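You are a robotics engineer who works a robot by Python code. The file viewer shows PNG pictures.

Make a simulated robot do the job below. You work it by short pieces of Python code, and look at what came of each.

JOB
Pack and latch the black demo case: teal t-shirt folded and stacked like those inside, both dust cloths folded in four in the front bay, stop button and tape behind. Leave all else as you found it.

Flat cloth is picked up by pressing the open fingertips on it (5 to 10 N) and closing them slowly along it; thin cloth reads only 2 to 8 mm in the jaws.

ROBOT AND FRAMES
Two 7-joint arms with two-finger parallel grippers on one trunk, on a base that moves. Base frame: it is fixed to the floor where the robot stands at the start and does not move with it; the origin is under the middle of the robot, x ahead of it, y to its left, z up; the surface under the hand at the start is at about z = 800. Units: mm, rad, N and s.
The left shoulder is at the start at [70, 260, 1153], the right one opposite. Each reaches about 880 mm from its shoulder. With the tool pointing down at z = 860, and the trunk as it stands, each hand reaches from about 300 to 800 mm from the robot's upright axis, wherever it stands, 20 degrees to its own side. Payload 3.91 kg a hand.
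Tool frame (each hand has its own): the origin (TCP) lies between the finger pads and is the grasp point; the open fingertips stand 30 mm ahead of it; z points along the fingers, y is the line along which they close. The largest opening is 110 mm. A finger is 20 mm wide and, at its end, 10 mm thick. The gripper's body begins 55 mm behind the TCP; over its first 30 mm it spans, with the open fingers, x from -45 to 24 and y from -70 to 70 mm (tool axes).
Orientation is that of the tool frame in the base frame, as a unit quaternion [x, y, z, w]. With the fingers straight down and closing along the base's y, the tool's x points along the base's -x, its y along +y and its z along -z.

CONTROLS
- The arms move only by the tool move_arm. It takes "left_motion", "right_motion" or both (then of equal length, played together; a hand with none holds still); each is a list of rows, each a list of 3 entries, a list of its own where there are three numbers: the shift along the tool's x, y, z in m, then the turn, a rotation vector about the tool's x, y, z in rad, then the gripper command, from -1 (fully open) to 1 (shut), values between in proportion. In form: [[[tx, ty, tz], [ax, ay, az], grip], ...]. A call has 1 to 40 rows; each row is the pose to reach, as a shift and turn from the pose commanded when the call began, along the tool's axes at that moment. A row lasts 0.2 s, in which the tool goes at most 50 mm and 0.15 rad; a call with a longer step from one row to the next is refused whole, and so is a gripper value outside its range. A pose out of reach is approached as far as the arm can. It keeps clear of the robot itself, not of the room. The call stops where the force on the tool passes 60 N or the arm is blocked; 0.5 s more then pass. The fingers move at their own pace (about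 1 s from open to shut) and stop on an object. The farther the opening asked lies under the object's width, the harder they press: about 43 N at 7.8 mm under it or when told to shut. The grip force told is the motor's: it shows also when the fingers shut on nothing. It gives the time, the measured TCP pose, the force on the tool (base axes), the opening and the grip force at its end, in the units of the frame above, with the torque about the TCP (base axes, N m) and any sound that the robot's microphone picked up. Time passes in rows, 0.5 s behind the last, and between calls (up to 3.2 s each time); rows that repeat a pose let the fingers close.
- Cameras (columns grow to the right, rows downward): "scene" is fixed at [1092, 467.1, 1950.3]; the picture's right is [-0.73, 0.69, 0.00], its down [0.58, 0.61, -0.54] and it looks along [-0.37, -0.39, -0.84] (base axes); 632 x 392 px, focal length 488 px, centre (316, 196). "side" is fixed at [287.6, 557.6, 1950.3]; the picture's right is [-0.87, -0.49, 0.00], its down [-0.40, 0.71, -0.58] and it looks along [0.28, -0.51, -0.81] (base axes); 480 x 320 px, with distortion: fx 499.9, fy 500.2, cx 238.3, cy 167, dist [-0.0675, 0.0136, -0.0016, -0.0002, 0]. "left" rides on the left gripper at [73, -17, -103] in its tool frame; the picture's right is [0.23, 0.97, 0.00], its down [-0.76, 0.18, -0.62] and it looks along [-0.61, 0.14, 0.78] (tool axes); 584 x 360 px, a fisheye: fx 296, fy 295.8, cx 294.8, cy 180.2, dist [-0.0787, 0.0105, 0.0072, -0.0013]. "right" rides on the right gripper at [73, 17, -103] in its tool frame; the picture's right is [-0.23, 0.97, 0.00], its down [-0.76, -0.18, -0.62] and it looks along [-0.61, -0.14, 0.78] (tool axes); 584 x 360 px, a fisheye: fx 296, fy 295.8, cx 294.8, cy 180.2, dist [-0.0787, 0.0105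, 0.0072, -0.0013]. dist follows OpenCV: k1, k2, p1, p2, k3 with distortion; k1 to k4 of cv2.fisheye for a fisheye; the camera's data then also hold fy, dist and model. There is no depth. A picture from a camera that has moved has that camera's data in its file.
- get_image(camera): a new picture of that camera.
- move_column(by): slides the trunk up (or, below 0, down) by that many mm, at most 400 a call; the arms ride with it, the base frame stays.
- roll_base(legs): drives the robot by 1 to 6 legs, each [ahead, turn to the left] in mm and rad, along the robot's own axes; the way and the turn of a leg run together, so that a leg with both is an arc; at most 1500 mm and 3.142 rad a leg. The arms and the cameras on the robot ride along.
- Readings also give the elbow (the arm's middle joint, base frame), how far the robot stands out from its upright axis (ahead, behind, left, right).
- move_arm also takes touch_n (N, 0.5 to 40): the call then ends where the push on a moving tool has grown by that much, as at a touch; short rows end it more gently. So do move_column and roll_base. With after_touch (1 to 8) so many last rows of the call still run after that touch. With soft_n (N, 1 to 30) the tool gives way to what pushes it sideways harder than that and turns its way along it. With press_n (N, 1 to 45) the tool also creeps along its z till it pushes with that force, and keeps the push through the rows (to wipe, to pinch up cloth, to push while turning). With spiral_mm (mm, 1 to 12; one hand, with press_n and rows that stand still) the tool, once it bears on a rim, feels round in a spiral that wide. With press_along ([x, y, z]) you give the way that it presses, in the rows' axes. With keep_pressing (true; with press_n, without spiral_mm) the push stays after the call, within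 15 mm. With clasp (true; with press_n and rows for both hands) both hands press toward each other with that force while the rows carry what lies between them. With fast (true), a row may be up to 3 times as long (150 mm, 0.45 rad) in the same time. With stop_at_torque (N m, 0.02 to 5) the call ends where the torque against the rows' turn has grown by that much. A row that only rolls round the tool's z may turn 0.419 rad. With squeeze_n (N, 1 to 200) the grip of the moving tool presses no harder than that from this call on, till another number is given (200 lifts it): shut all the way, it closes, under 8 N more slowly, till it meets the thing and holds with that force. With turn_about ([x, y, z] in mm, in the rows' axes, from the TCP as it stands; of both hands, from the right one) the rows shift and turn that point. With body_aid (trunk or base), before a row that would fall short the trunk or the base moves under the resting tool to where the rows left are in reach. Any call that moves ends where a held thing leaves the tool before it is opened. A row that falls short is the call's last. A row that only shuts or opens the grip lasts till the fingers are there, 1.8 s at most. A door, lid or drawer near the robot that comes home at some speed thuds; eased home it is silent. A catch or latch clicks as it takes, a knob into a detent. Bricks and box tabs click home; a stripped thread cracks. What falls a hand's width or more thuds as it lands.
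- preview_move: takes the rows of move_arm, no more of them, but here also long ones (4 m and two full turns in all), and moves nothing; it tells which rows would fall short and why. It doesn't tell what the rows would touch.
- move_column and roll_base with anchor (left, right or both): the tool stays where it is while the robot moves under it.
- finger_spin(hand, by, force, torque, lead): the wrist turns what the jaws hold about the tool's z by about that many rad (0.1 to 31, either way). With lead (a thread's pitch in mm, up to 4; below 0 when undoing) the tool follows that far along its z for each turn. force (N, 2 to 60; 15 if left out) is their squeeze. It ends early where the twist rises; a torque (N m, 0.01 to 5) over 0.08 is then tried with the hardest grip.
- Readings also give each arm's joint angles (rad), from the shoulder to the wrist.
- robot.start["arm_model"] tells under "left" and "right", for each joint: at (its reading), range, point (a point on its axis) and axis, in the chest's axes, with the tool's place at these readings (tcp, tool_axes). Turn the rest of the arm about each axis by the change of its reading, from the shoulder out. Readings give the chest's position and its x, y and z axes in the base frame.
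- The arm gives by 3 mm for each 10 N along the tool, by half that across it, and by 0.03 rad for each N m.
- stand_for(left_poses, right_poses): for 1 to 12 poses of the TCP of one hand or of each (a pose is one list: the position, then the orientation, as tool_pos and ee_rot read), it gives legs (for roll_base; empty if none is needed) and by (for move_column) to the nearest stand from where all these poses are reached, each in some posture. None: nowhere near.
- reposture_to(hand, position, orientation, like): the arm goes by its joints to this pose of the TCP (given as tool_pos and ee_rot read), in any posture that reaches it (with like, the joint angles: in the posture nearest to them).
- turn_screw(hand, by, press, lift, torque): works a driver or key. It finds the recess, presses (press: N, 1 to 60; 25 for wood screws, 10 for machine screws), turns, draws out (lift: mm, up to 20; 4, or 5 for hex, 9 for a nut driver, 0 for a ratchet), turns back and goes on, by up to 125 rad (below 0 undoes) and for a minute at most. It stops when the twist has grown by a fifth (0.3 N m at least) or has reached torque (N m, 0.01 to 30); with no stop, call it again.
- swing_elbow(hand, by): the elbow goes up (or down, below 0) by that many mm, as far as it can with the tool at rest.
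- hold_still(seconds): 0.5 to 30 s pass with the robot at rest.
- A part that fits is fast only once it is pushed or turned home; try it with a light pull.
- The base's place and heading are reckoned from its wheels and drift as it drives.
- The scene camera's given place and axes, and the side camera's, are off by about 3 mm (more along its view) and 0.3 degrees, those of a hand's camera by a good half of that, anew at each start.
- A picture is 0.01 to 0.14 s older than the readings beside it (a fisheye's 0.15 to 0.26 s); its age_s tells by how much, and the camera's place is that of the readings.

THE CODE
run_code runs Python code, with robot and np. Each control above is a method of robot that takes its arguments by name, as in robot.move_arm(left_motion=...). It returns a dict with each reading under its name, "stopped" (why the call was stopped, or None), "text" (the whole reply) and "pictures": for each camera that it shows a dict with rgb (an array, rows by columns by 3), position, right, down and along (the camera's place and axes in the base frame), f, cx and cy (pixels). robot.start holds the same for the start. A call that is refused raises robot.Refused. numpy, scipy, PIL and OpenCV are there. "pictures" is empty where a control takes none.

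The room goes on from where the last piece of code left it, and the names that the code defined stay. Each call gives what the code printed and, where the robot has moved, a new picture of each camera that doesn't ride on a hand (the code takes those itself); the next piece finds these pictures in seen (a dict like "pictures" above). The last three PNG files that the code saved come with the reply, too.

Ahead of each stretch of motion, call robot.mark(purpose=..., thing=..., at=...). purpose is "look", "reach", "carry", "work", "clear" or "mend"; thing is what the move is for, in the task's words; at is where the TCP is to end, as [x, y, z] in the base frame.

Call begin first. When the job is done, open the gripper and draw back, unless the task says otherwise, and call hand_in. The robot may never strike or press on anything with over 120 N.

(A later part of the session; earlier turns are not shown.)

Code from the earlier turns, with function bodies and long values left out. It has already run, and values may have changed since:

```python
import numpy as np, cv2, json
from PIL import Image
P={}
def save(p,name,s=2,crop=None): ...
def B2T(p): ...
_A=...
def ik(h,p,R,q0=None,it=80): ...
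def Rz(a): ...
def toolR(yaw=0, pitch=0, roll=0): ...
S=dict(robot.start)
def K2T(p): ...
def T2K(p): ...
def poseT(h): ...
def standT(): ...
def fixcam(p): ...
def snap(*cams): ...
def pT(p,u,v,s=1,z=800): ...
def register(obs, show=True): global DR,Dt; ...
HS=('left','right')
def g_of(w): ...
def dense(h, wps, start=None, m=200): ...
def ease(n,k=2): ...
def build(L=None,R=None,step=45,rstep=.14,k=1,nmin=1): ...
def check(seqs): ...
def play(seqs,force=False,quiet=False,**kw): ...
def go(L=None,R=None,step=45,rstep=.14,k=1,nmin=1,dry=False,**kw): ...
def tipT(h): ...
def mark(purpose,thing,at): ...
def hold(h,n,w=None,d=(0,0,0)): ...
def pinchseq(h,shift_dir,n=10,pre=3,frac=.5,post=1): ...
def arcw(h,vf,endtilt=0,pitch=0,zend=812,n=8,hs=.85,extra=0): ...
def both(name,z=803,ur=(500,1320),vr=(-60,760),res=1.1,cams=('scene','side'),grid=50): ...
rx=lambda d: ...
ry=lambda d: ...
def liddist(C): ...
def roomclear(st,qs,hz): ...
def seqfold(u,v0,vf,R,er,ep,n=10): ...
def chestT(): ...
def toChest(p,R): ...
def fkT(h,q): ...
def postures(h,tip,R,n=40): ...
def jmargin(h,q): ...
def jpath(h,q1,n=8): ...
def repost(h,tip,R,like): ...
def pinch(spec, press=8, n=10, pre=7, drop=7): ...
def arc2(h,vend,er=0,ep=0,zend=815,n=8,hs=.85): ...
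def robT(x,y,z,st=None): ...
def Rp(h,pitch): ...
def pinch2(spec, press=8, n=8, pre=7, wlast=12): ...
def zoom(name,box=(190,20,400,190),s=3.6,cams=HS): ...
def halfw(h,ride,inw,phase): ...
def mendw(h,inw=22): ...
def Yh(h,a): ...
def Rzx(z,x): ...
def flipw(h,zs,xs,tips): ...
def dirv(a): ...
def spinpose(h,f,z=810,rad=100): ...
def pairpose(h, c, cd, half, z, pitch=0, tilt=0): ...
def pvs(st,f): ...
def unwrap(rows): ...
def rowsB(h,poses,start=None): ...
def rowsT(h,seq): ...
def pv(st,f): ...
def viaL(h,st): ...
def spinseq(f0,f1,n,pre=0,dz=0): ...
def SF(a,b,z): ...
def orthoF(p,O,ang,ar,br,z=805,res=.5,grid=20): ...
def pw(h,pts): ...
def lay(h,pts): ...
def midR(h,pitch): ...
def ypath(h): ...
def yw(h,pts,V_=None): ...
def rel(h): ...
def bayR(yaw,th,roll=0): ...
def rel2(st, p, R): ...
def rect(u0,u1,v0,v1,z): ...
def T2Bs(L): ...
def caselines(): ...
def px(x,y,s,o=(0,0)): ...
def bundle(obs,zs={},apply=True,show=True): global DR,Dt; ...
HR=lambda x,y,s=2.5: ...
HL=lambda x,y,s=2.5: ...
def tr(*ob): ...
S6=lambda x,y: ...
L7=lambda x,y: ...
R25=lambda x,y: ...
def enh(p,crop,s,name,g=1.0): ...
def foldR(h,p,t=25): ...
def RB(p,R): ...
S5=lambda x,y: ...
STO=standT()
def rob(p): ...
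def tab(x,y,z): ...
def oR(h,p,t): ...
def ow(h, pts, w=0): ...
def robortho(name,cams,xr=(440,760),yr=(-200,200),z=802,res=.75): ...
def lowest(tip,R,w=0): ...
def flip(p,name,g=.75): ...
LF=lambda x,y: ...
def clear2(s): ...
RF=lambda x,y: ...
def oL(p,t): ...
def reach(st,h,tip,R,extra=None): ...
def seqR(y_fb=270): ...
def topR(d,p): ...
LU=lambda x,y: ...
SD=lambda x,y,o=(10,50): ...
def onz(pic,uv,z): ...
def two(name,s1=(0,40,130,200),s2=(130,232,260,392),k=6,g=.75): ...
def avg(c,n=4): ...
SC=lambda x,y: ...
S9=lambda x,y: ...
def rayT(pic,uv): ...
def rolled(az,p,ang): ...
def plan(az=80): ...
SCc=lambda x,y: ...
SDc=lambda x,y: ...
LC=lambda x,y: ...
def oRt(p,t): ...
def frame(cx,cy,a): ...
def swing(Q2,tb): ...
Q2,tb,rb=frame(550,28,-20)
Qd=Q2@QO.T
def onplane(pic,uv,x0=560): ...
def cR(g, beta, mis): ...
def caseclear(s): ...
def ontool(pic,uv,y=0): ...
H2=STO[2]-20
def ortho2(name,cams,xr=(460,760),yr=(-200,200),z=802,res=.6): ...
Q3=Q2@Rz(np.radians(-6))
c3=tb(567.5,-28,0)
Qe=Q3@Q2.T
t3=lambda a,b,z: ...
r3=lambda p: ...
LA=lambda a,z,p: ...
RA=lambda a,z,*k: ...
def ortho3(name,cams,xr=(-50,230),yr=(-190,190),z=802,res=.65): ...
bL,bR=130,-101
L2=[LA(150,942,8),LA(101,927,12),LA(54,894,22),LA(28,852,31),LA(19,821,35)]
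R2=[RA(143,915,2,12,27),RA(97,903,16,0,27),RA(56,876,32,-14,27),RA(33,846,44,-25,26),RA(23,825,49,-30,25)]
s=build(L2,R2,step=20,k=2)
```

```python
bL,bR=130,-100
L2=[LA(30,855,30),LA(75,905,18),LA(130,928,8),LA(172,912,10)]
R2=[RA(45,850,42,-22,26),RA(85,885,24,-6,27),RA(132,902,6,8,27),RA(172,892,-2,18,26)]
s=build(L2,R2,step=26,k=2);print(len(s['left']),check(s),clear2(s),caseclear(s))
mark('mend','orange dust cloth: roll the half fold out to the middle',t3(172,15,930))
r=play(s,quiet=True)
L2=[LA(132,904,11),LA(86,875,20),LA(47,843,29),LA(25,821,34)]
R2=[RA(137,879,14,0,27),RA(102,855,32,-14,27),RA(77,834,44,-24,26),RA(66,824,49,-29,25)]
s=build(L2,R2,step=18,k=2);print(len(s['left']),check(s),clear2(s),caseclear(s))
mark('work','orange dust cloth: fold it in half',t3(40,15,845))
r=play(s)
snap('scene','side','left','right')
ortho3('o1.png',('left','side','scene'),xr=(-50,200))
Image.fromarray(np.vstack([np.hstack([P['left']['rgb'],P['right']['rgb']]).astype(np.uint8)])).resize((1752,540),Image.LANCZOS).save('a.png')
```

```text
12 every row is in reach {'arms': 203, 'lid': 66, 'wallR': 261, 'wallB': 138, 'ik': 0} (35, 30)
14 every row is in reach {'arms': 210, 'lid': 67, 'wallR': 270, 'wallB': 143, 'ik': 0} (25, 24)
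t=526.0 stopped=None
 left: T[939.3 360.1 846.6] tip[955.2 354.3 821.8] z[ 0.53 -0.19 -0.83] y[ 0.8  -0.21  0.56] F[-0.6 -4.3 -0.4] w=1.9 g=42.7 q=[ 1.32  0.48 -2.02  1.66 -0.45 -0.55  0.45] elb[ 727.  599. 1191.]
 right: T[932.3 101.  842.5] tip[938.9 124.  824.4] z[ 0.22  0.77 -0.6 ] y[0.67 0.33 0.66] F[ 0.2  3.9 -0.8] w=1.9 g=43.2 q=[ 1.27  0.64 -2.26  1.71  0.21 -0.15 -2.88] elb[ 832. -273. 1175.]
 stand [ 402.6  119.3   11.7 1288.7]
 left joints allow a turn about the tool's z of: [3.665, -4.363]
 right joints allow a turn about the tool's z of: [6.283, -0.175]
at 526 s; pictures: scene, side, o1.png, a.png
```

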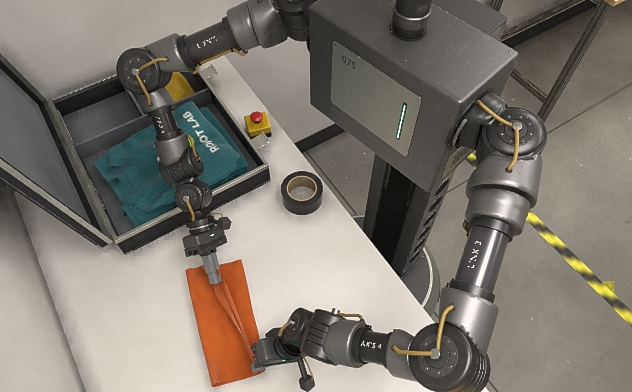

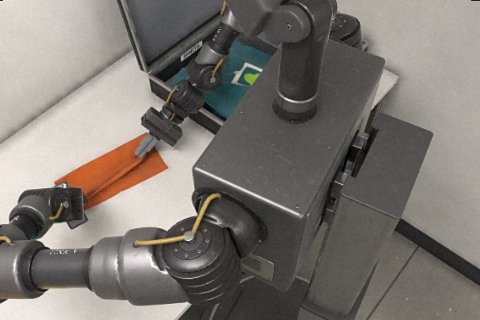

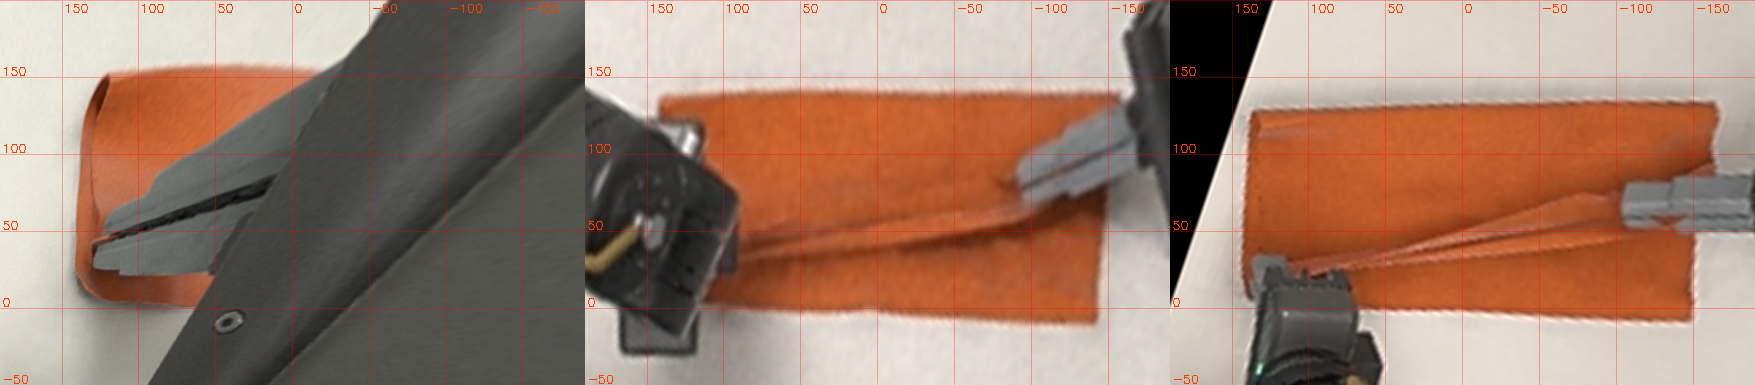

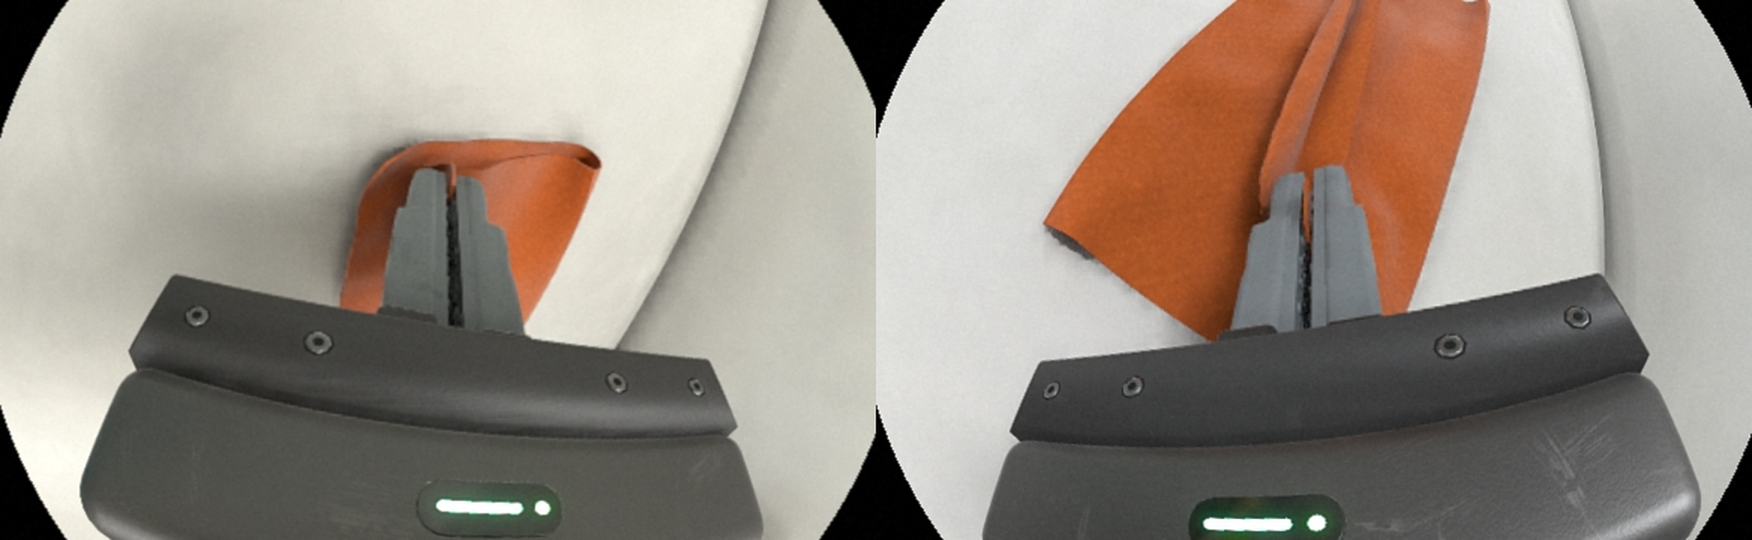

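```python
avg('right',3);avg('scene',4);avg('left',3)
enh(P['right'],(200,0,400,190),5,'a.png',.9)
enh(P['scene'],(175,245,285,392),7,'b.png',1.1)
enh(P['left'],(210,70,420,220),5,'c.png',.9)
```

```text
at 526 s; pictures: a.png, b.png, c.png
```

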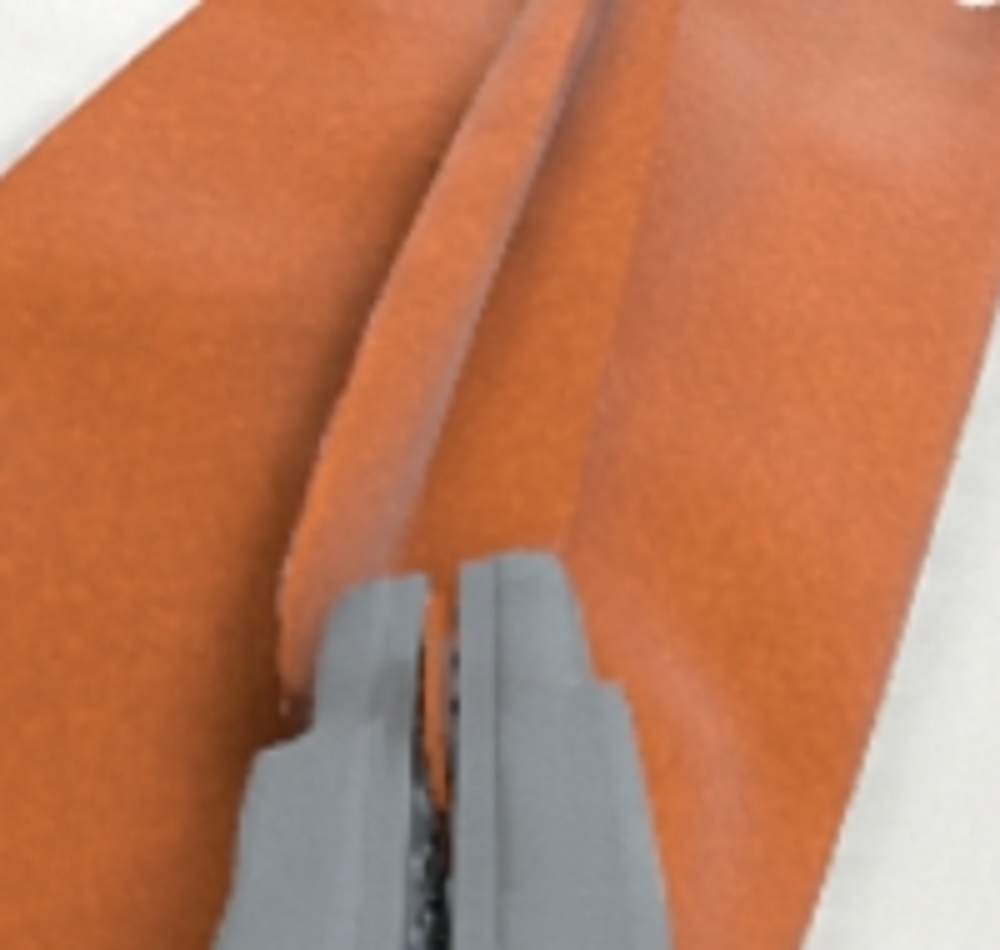

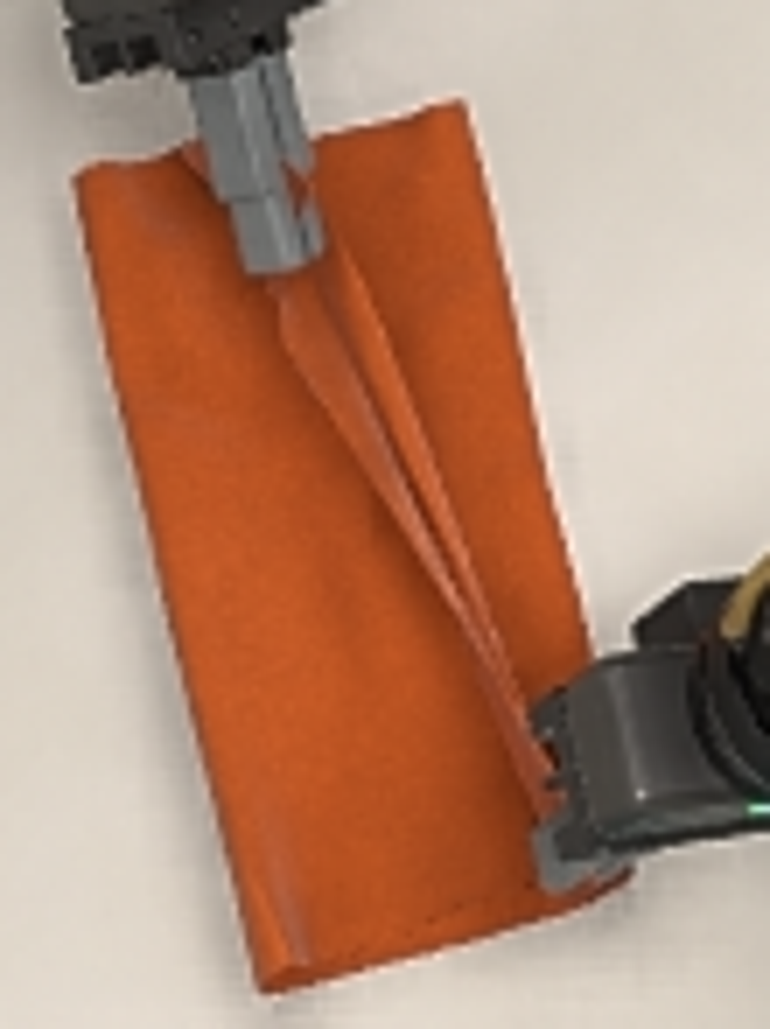

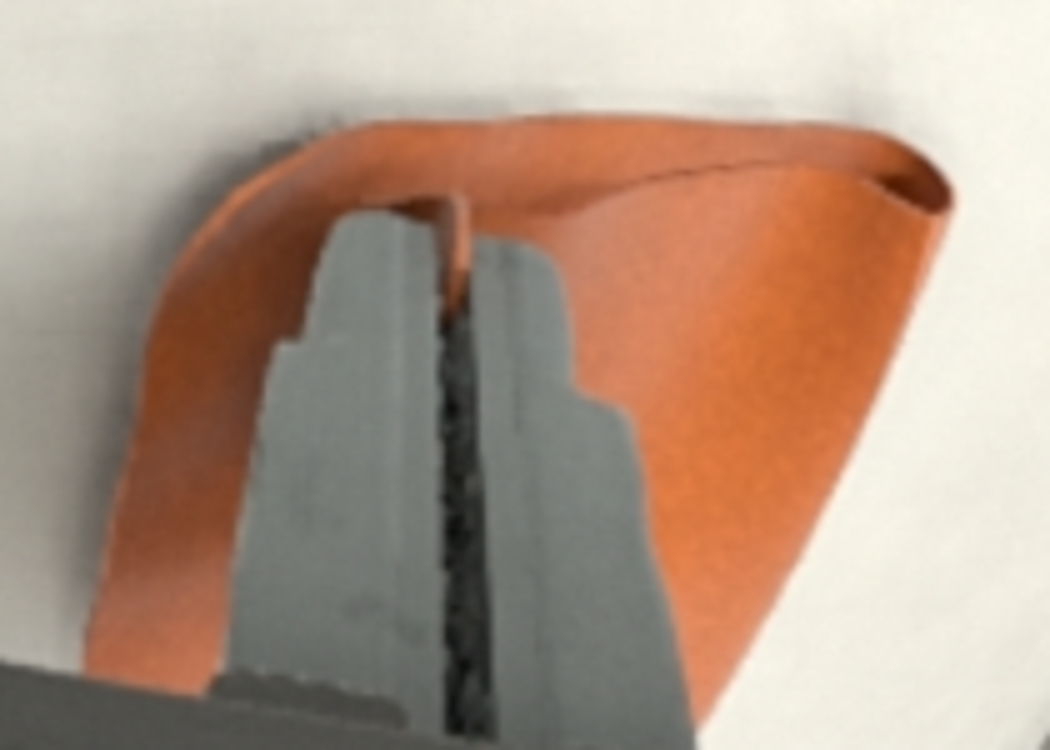

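```python
L2=[(t3(24,128,821),Qe@Qd@oR('left',34,3),0),(t3(21,128,820),Qe@Qd@oR('left',35,3),0)]
R2=[(t3(60,-84,824),Qe@cR(49,-29,30),0),(t3(30,-86,823),Qe@cR(49,-29,32),0)]
s=build(L2,R2,step=12,k=1);print(len(s['left']),check(s),clear2(s),caseclear(s),lowest(*R2[-1][:2],30))
r=play(s)
snap('scene','side','left','right')
ortho3('o1.png',('left','side','scene'),xr=(-50,200))
enh(P['right'],(150,0,450,230),4,'a.png',.9)
enh(P['scene'],(175,245,285,392),7,'b.png',1.1)
```

```text
8 every row is in reach {'arms': 186, 'lid': 156, 'wallR': 309, 'wallB': 306, 'ik': 0} (29, 24) 802.9
t=528.0 stopped=None
 left: T[935.  361.4 844.2] tip[951.1 355.8 819.5] z[ 0.54 -0.19 -0.82] y[ 0.8  -0.21  0.57] F[-0.3 -0.6 -0.3] w=1.9 g=42.8 q=[ 1.32  0.49 -2.02  1.68 -0.43 -0.58  0.44] elb[ 724.  602. 1188.]
 right: T[898.2 122.6 842.4] tip[907.5 143.2 822.7] z[ 0.31  0.69 -0.66] y[0.68 0.32 0.66] F[-0.4  0.3 -1.2] w=1.9 g=43.6 q=[ 1.26  0.58 -2.26  1.86  0.19 -0.47 -2.87] elb[ 838. -254. 1168.]
 stand [ 402.6  119.    11.7 1288.9]
 left joints allow a turn about the tool's z of: [3.665, -4.363]
 right joints allow a turn about the tool's z of: [6.283, -0.175]
at 528 s; pictures: scene, side, o1.png, a.png, b.png
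```

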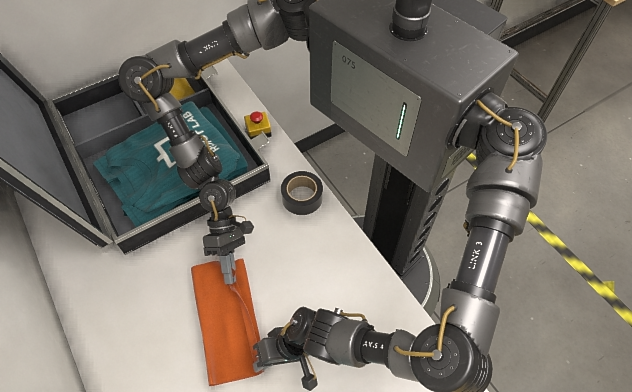

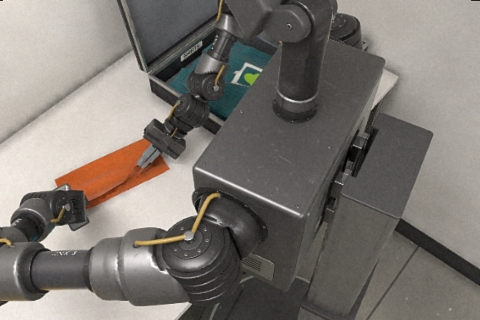

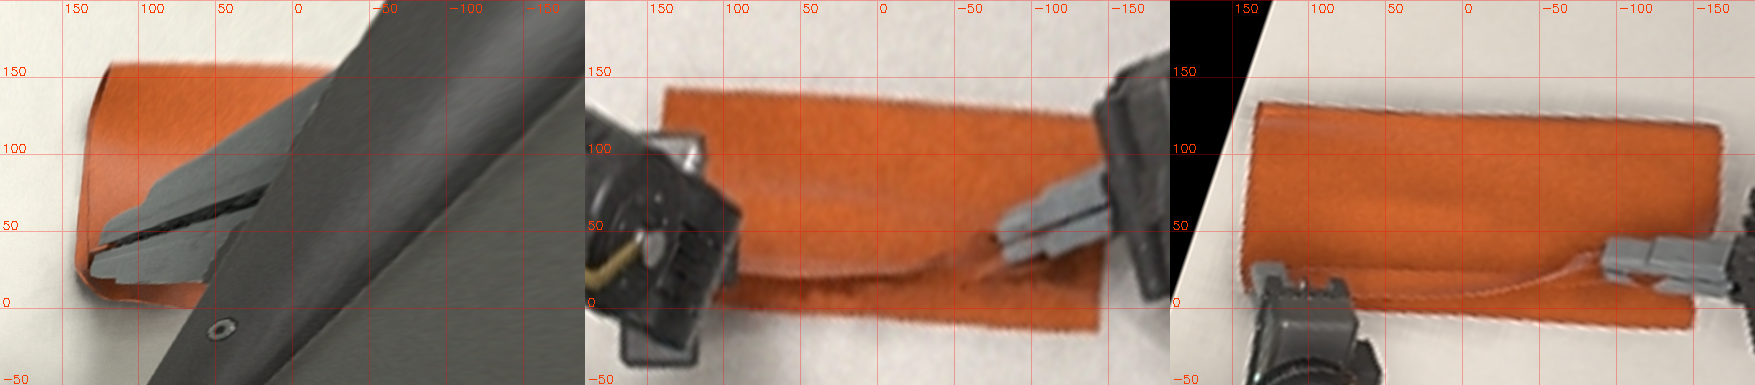

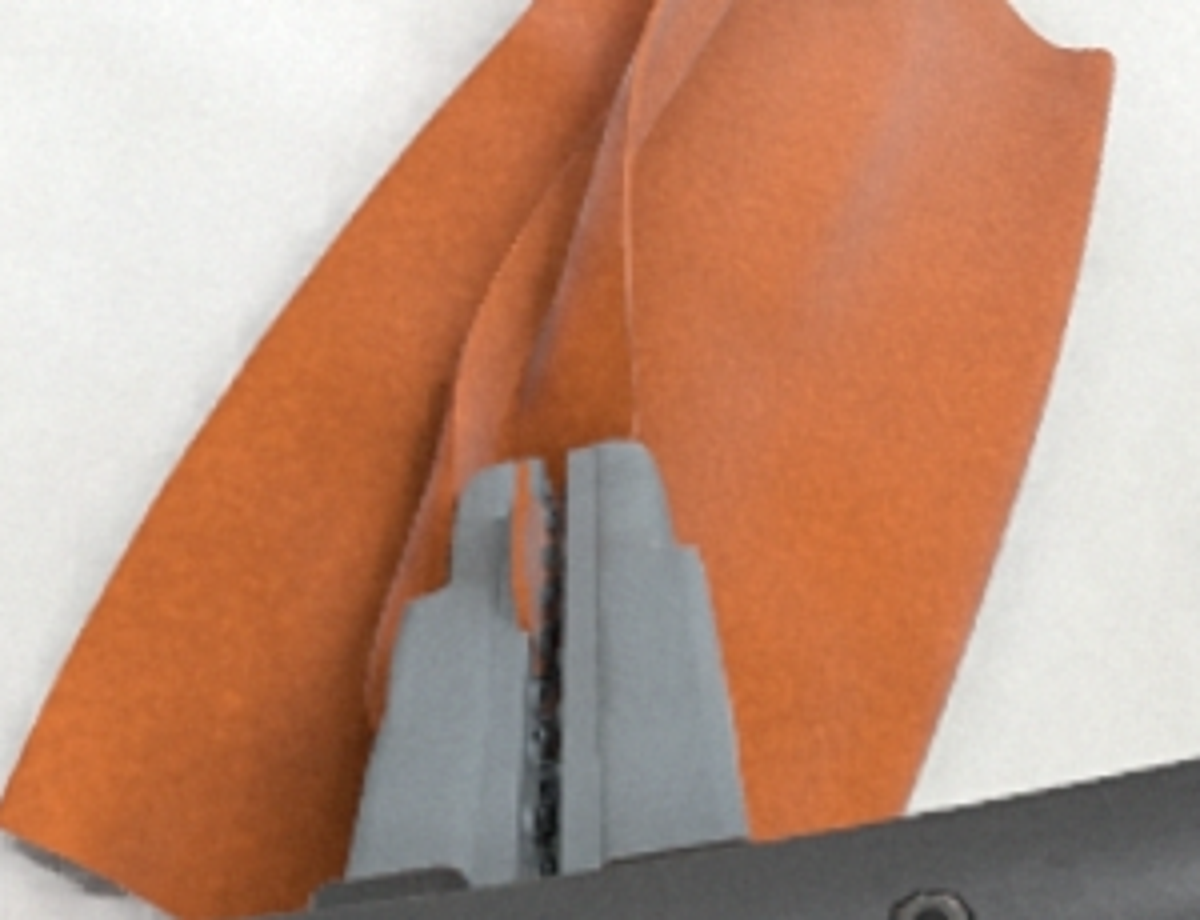

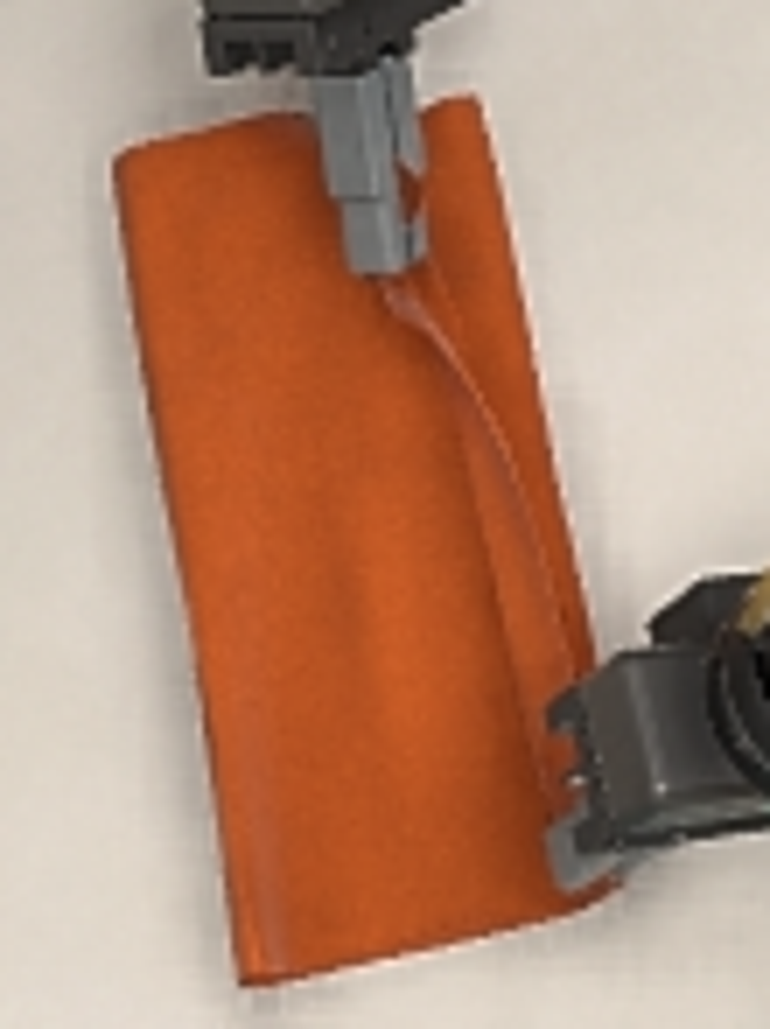

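```python
H3=H2-6-STO[2]   # strip frame's azimuth in the robot frame
Rm=Q3@Rz(np.radians(-3))@toolR(180)
Lw=[(t3(17,130,820),Qe@Qd@oR('left',35,3),0,25),(t3(13,133,824),Qe@Qd@oR('left',35,3),28,45),(t3(0,160,846),Qe@Qd@oR('left',33,5),44,50),(t3(-30,175,900),Q3@ry(30)@toolR(-110,10),44,80),(t3(-75,75,905),topR(H3-32,62),36,230)]
Rw=[(t3(20,-92,824),Qe@cR(49,-29,31),0,25),(t3(8,-102,826),Qe@cR(48,-29,30),26,45),(t3(-8,-138,846),Qe@cR(45,-28,30),42,50),(t3(5,-135,905),Qe@cR(25,-15,48),46,80),(t3(66,-4,920),Rm,50,230)]
s=build(Lw,Rw,step=30);print(len(s['left']),check(s),clear2(s),caseclear(s))
qs={h:np.array(S[h+'_joint angles']) for h in HS}
for i in range(len(s['left'])):
    for h in HS:qs[h],e=ik(h,*toChest(s[h][i][0],s[h][i][1]),qs[h])
print(qs,min(lowest(p+30*R[:,2],R,w) for p,R,w in s['right']),min(lowest(p+30*R[:,2],R,w) for p,R,w in s['left']))
```

```text
30 every row is in reach {'arms': 133, 'lid': 203, 'wallR': 273, 'wallB': 233, 'ik': 0} (44, 29)
{'left': array([ 1.24211511,  0.83863414, -2.21430522,  2.05069886,  0.353222  ,
       -0.29214914, -2.07318732]), 'right': array([ 1.66875614, -0.08211085, -2.10090254,  1.22303811, -1.08964849,
        0.26868391,  0.2800825 ])} 807.4 809.9
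at 528 s; pictures: scene, side
```

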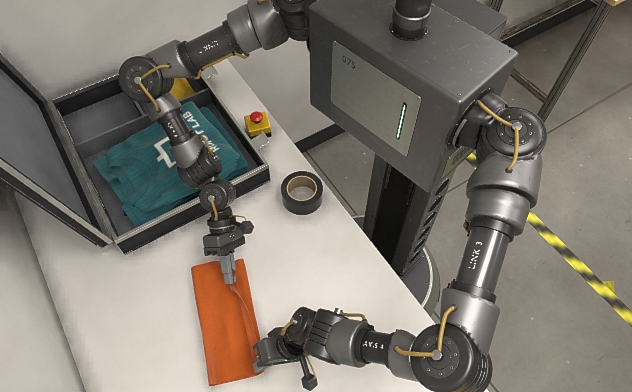

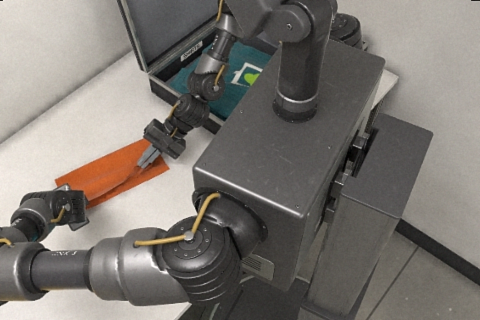

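```python
mark('clear','orange dust cloth',t3(5,-135,930))
r=go(Lw[:4],Rw[:4],step=22)
snap('scene','side','left','right')
ortho3('o1.png',('left','right','scene'),xr=(-60,190))
enh(P['side'],(40,120,190,230),8,'a.png',.9)
enh(P['scene'],(175,245,285,392),7,'b.png',1.1)
```

```text
t=530.8 stopped=None
 left: T[901.1 420.7 925.8] tip[912.9 412.6 899.5] z[ 0.4  -0.27 -0.88] y[ 0.7  -0.52  0.48] F[-0.1 -0.7 -0.4] w=44.3 g=0.0 q=[ 1.56  0.68 -2.06  1.86 -0.6  -0.29  0.2 ] elb[ 693.  662. 1270.]
 right: T[861.3  86.4 928.4] tip[870.8 103.9 905.9] z[ 0.31  0.58 -0.75] y[0.91 0.04 0.41] F[-0.6  0.1 -0.9] w=45.6 g=0.0 q=[ 1.42  0.71 -2.13  2.22 -0.26 -0.71 -2.17] elb[ 835. -294. 1227.]
 stand [ 402.9  119.    11.7 1287.7]
 left joints allow a turn about the tool's z of: [3.316, -2.967]
 right joints allow a turn about the tool's z of: [5.236, -0.873]
at 531 s; pictures: scene, side, o1.png, a.png, b.png
```

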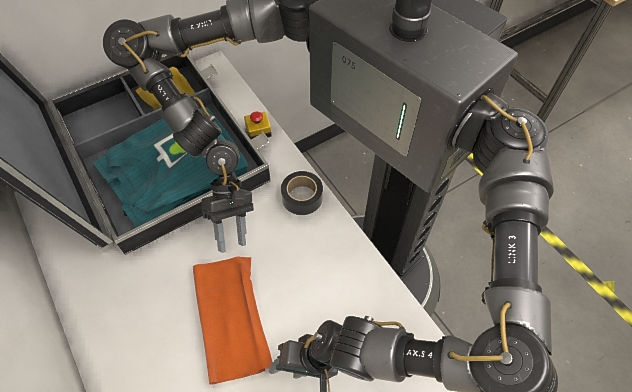

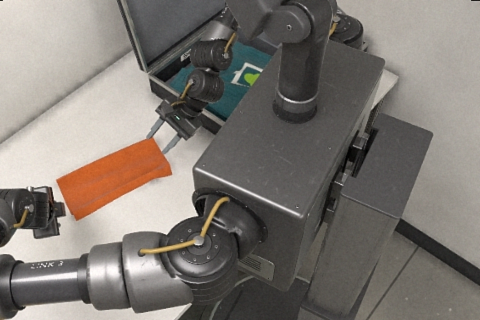

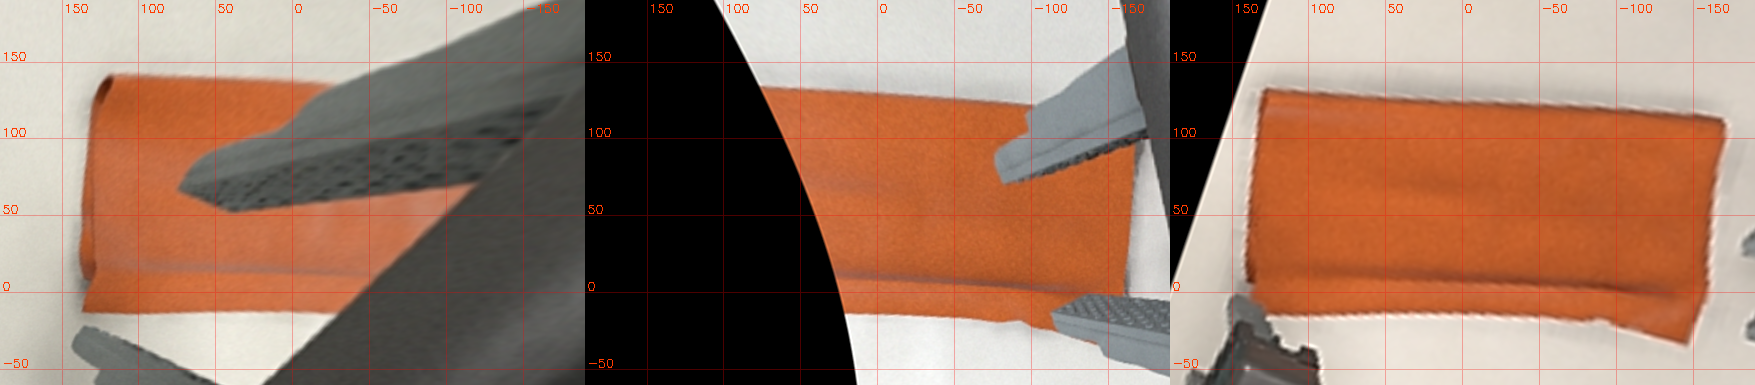

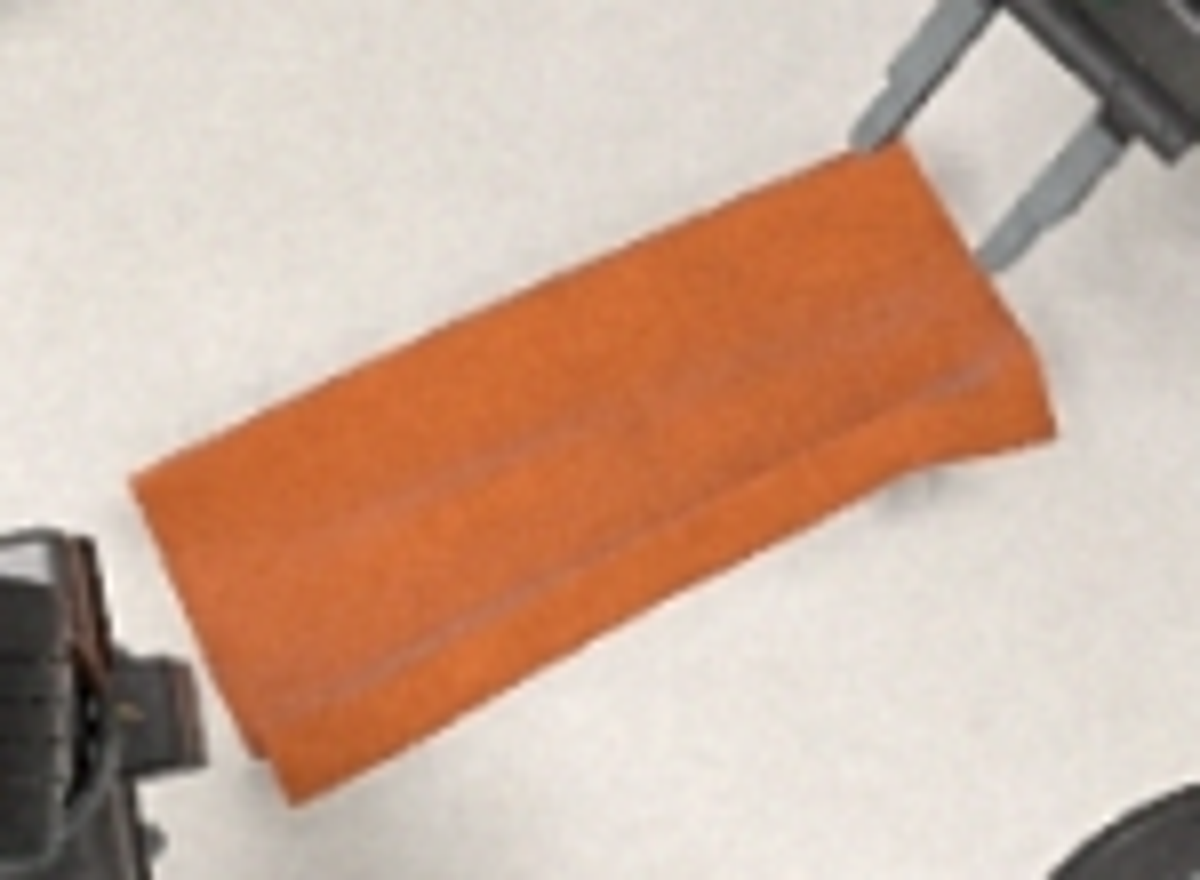

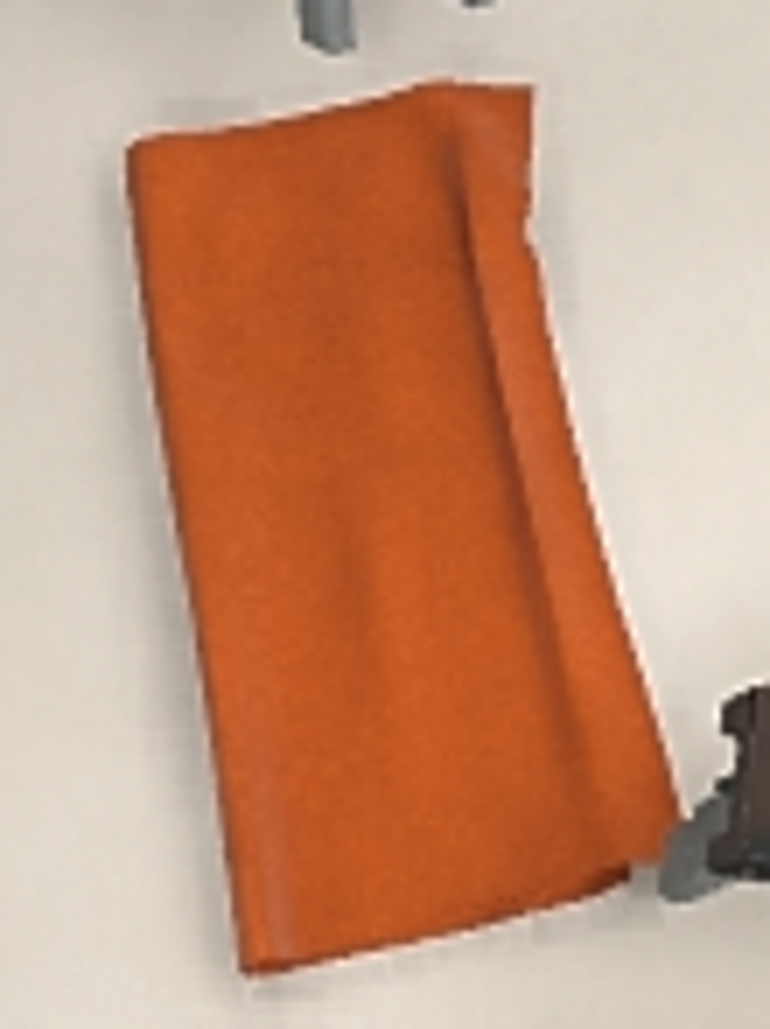

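```python
Rm=Q3@Rz(np.radians(-3.8))@toolR(180)
for tipL,az,p in [((-95,45,865),-20,60),((-100,70,865),-30,60),((-90,90,865),-38,60)]:
    Lw=[(t3(*tipL),Q3@toolR(az,p),36)]
    Rw=[(t3(35,-70,915),Q3@ry(12)@toolR(215,0),50),(t3(56,-8,865),Rm,52)]
    s=build(Lw,Rw,step=32);print(len(s['left']),check(s)[:200],clear2(s),caseclear(s))
    qs={h:np.array(S[h+'_joint angles']) for h in HS}
    for i in range(len(s['left'])):
        for h in HS:qs[h],e=ik(h,*toChest(s[h][i][0],s[h][i][1]),qs[h])
    print({h:q.round(2) for h,q in qs.items()})
print(_A['left']['rg'].round(2))
```

```text
17 every row is in reach {'arms': 123, 'lid': 199, 'wallR': 299, 'wallB': 245, 'ik': 0} (101, 43)
{'left': array([ 0.79,  0.81, -1.83,  2.11,  0.4 , -0.59,  0.83]), 'right': array([ 1.52, -0.07, -2.02,  1.16, -1.14,  0.12,  0.22])}
17 every row is in reach {'arms': 135, 'lid': 199, 'wallR': 299, 'wallB': 245, 'ik': 0} (101, 43)
{'left': array([ 0.9 ,  0.91, -1.86,  2.04,  0.2 , -0.32,  0.92]), 'right': array([ 1.52, -0.07, -2.02,  1.16, -1.14,  0.12,  0.22])}
17 every row is in reach {'arms': 135, 'lid': 199, 'wallR': 299, 'wallB': 245, 'ik': 0} (101, 43)
{'left': array([ 0.98,  0.92, -1.84,  1.93,  0.06, -0.09,  0.96]), 'right': array([ 1.52, -0.07, -2.02,  1.16, -1.14,  0.12,  0.22])}
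[[-1.15  2.97]
 [-0.4   2.57]
 [-2.57  2.57]
 [ 0.03  2.51]
 [-1.47  1.47]
 [-2.01  2.01]
 [-3.    3.  ]]
at 531 s; pictures: scene, side
```

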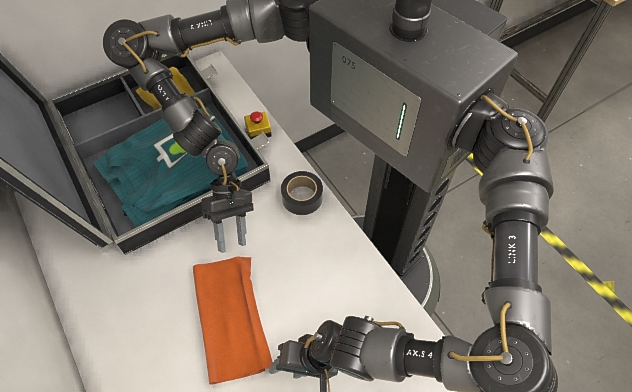

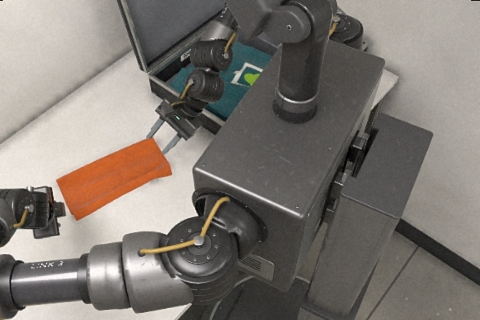

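```python
Lw=[(t3(-60,90,890),Q3@toolR(-45,45),38),(t3(-65,12,862),Q3@toolR(-10,60),36)]
Rw=[(t3(35,-70,905),Q3@ry(10)@toolR(212,0),56),(t3(56,-8,855),Rm,60),(t3(56,-8,810),Rm,60)]
s=build(Lw,Rw,step=32);c=check(s);cl=clear2(s);print(len(s['left']),c[:200],cl,caseclear(s))
assert cl['arms']>40
mark('reach','orange dust cloth: its middle',t3(56,-8,833))
r=play(s,quiet=True)
r=pinch2({'right':(t3(56,-8,804),Rm,60,(0,0,0),0)},press=8,n=9,pre=6)
snap('scene','side','left','right')
flip(P['left'],'a.png',.8)
save(P['right'],'b.png',2)
```

```text
18 every row is in reach {'arms': 81, 'lid': 198, 'wallR': 298, 'wallB': 244, 'ik': 0} (100, 40)
t=546.0 stopped=None
 left: T[814.7 273.4 876.6] tip[838.3 262.6 861.6] z[ 0.79 -0.36 -0.5 ] y[0.42 0.91 0.01] F[-0.  -0.4 -0.5] w=35.1 g=0.1 q=[ 0.66  0.62 -1.75  2.07  0.63 -0.81  0.65] elb[ 582.  622. 1029.]
 right: T[951.3 213.8 831.7] tip[951.3 213.9 801.7] z[ 0.  0. -1.] y[-0.32 -0.95 -0.  ] F[-1.2 -0.9  7.9] w=3.2 g=11.7 q=[ 1.37 -0.11 -2.03  0.98 -1.1   0.07  0.11] elb[ 852.   10. 1202.]
 stand [ 401.6  119.1   11.7 1288.4]
 left_mean force: [-0.05, -0.6, -0.46]
 right_mean force: [-0.95, -0.49, 8.12]
 right joints allow a turn about the tool's z of: [3.316, -3.491]
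at 546 s; pictures: scene, side, a.png, b.png
```

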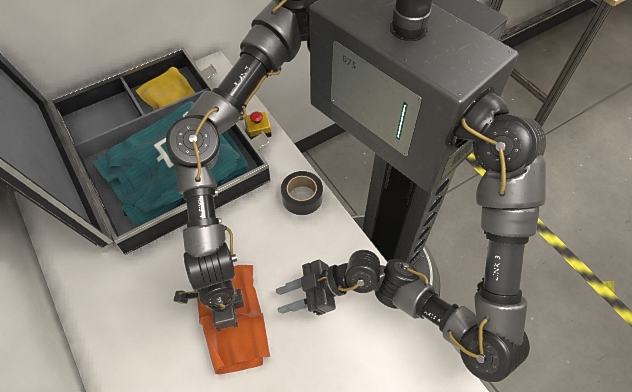

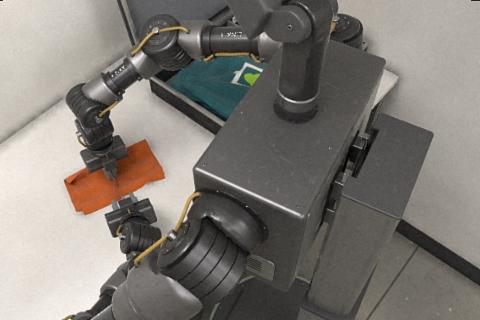

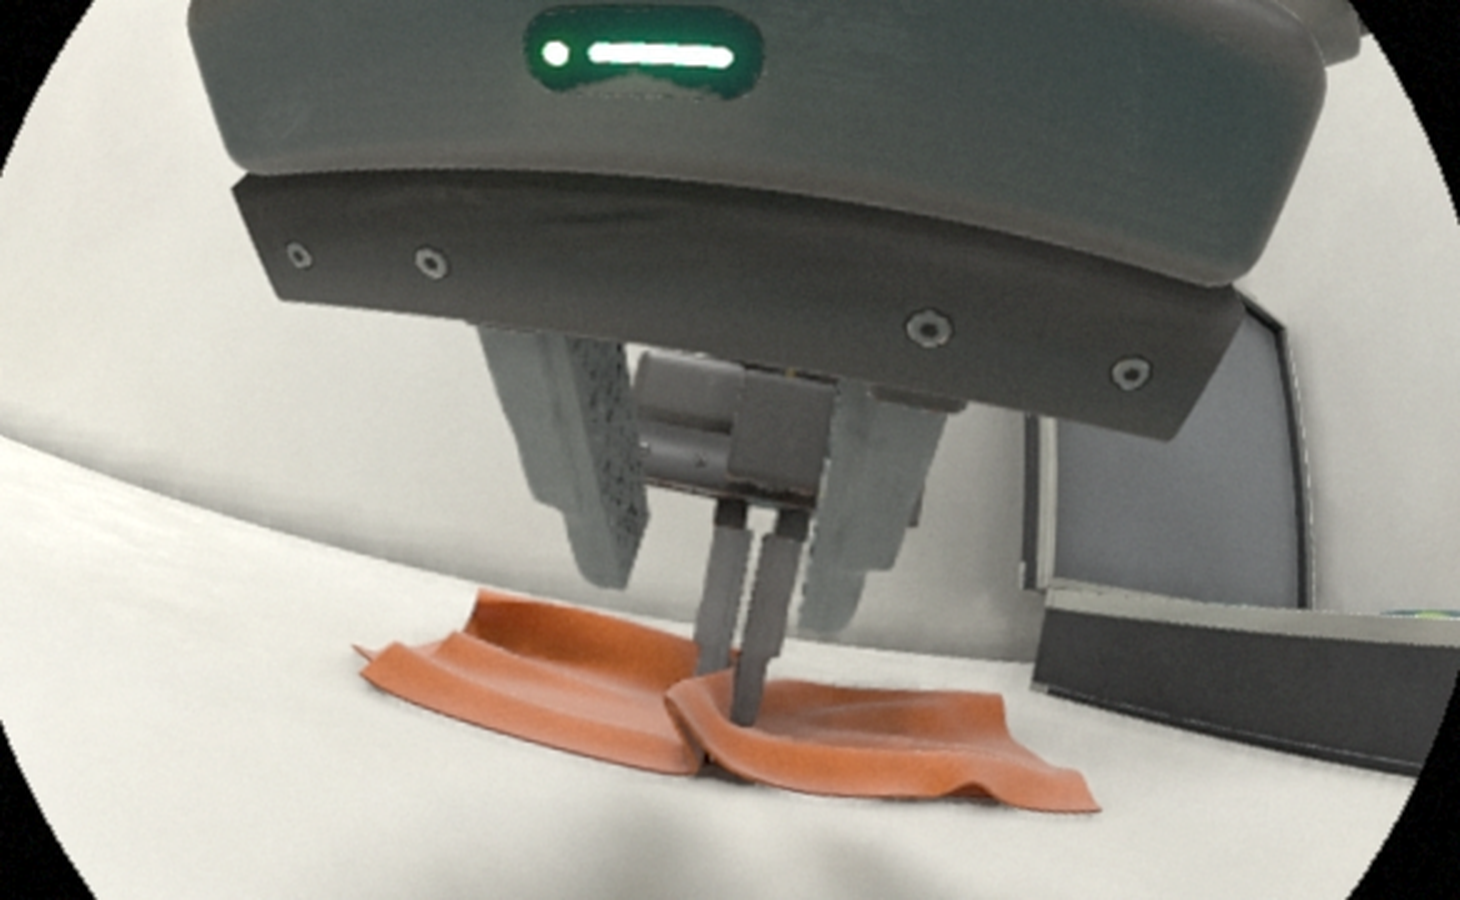

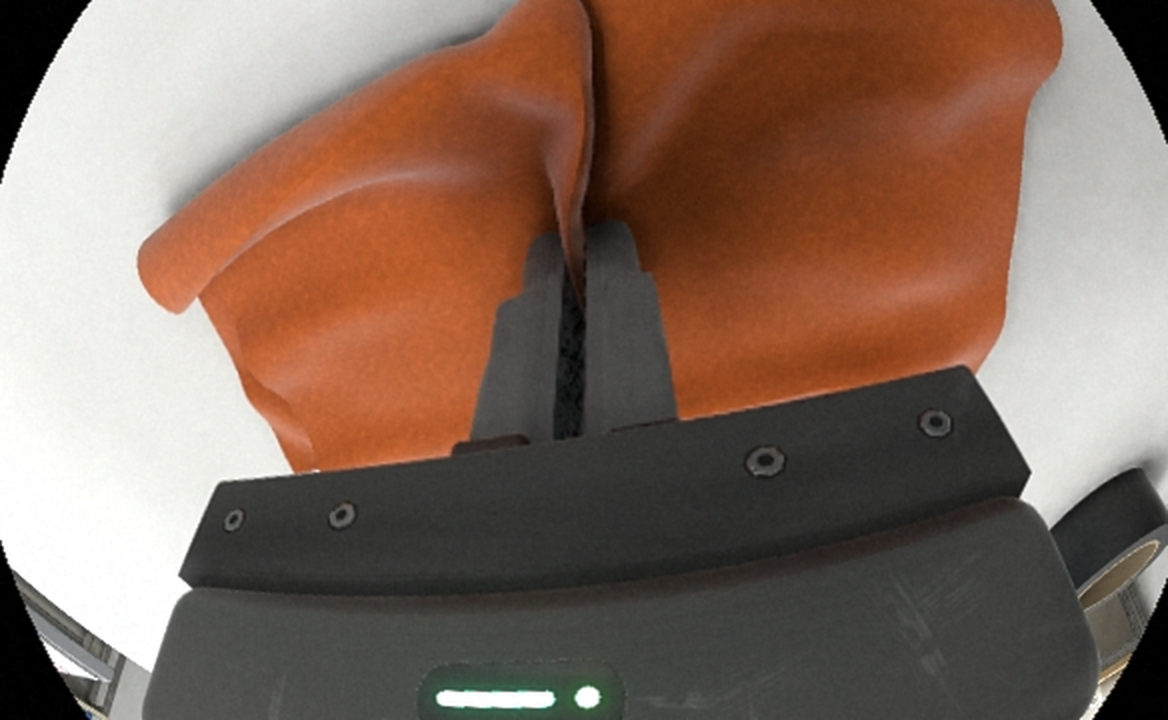

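```python
mark('work','orange dust cloth: lift its middle for the second fold',t3(56,-8,1000))
t0=tipT('right')
r=go(None,[(t0+np.array([0,0,72]),Rm,0)],step=14)
snap('scene','side','left','right')
a=np.asarray(P['left']['rgb'])[::-1,::-1][170:340,170:420]
Image.fromarray((255*(a/255)**.6).astype(np.uint8)).resize((1500,1020),Image.BICUBIC).save('a.png')
save(P['right'],'b.png',2)
```

```text
t=547.8 stopped=None
 left: T[815.3 273.7 876.3] tip[838.9 262.9 861.3] z[ 0.79 -0.36 -0.5 ] y[0.42 0.91 0.  ] F[-0.  -0.5 -0.5] w=35.1 g=0.0 q=[ 0.66  0.62 -1.75  2.08  0.63 -0.81  0.65] elb[ 582.  622. 1029.]
 right: T[951.  214.1 900. ] tip[951.  214.1 870. ] z[ 0.  0. -1.] y[-0.31 -0.95 -0.  ] F[-0.6 -0.2 -0.4] w=3.2 g=11.4 q=[ 1.49 -0.06 -1.94  1.15 -1.2   0.08  0.18] elb[ 866.   -8. 1248.]
 stand [ 402.5  119.4   11.7 1288.4]
 right joints allow a turn about the tool's z of: [2.967, -3.491]
at 548 s; pictures: scene, side, a.png, b.png
```

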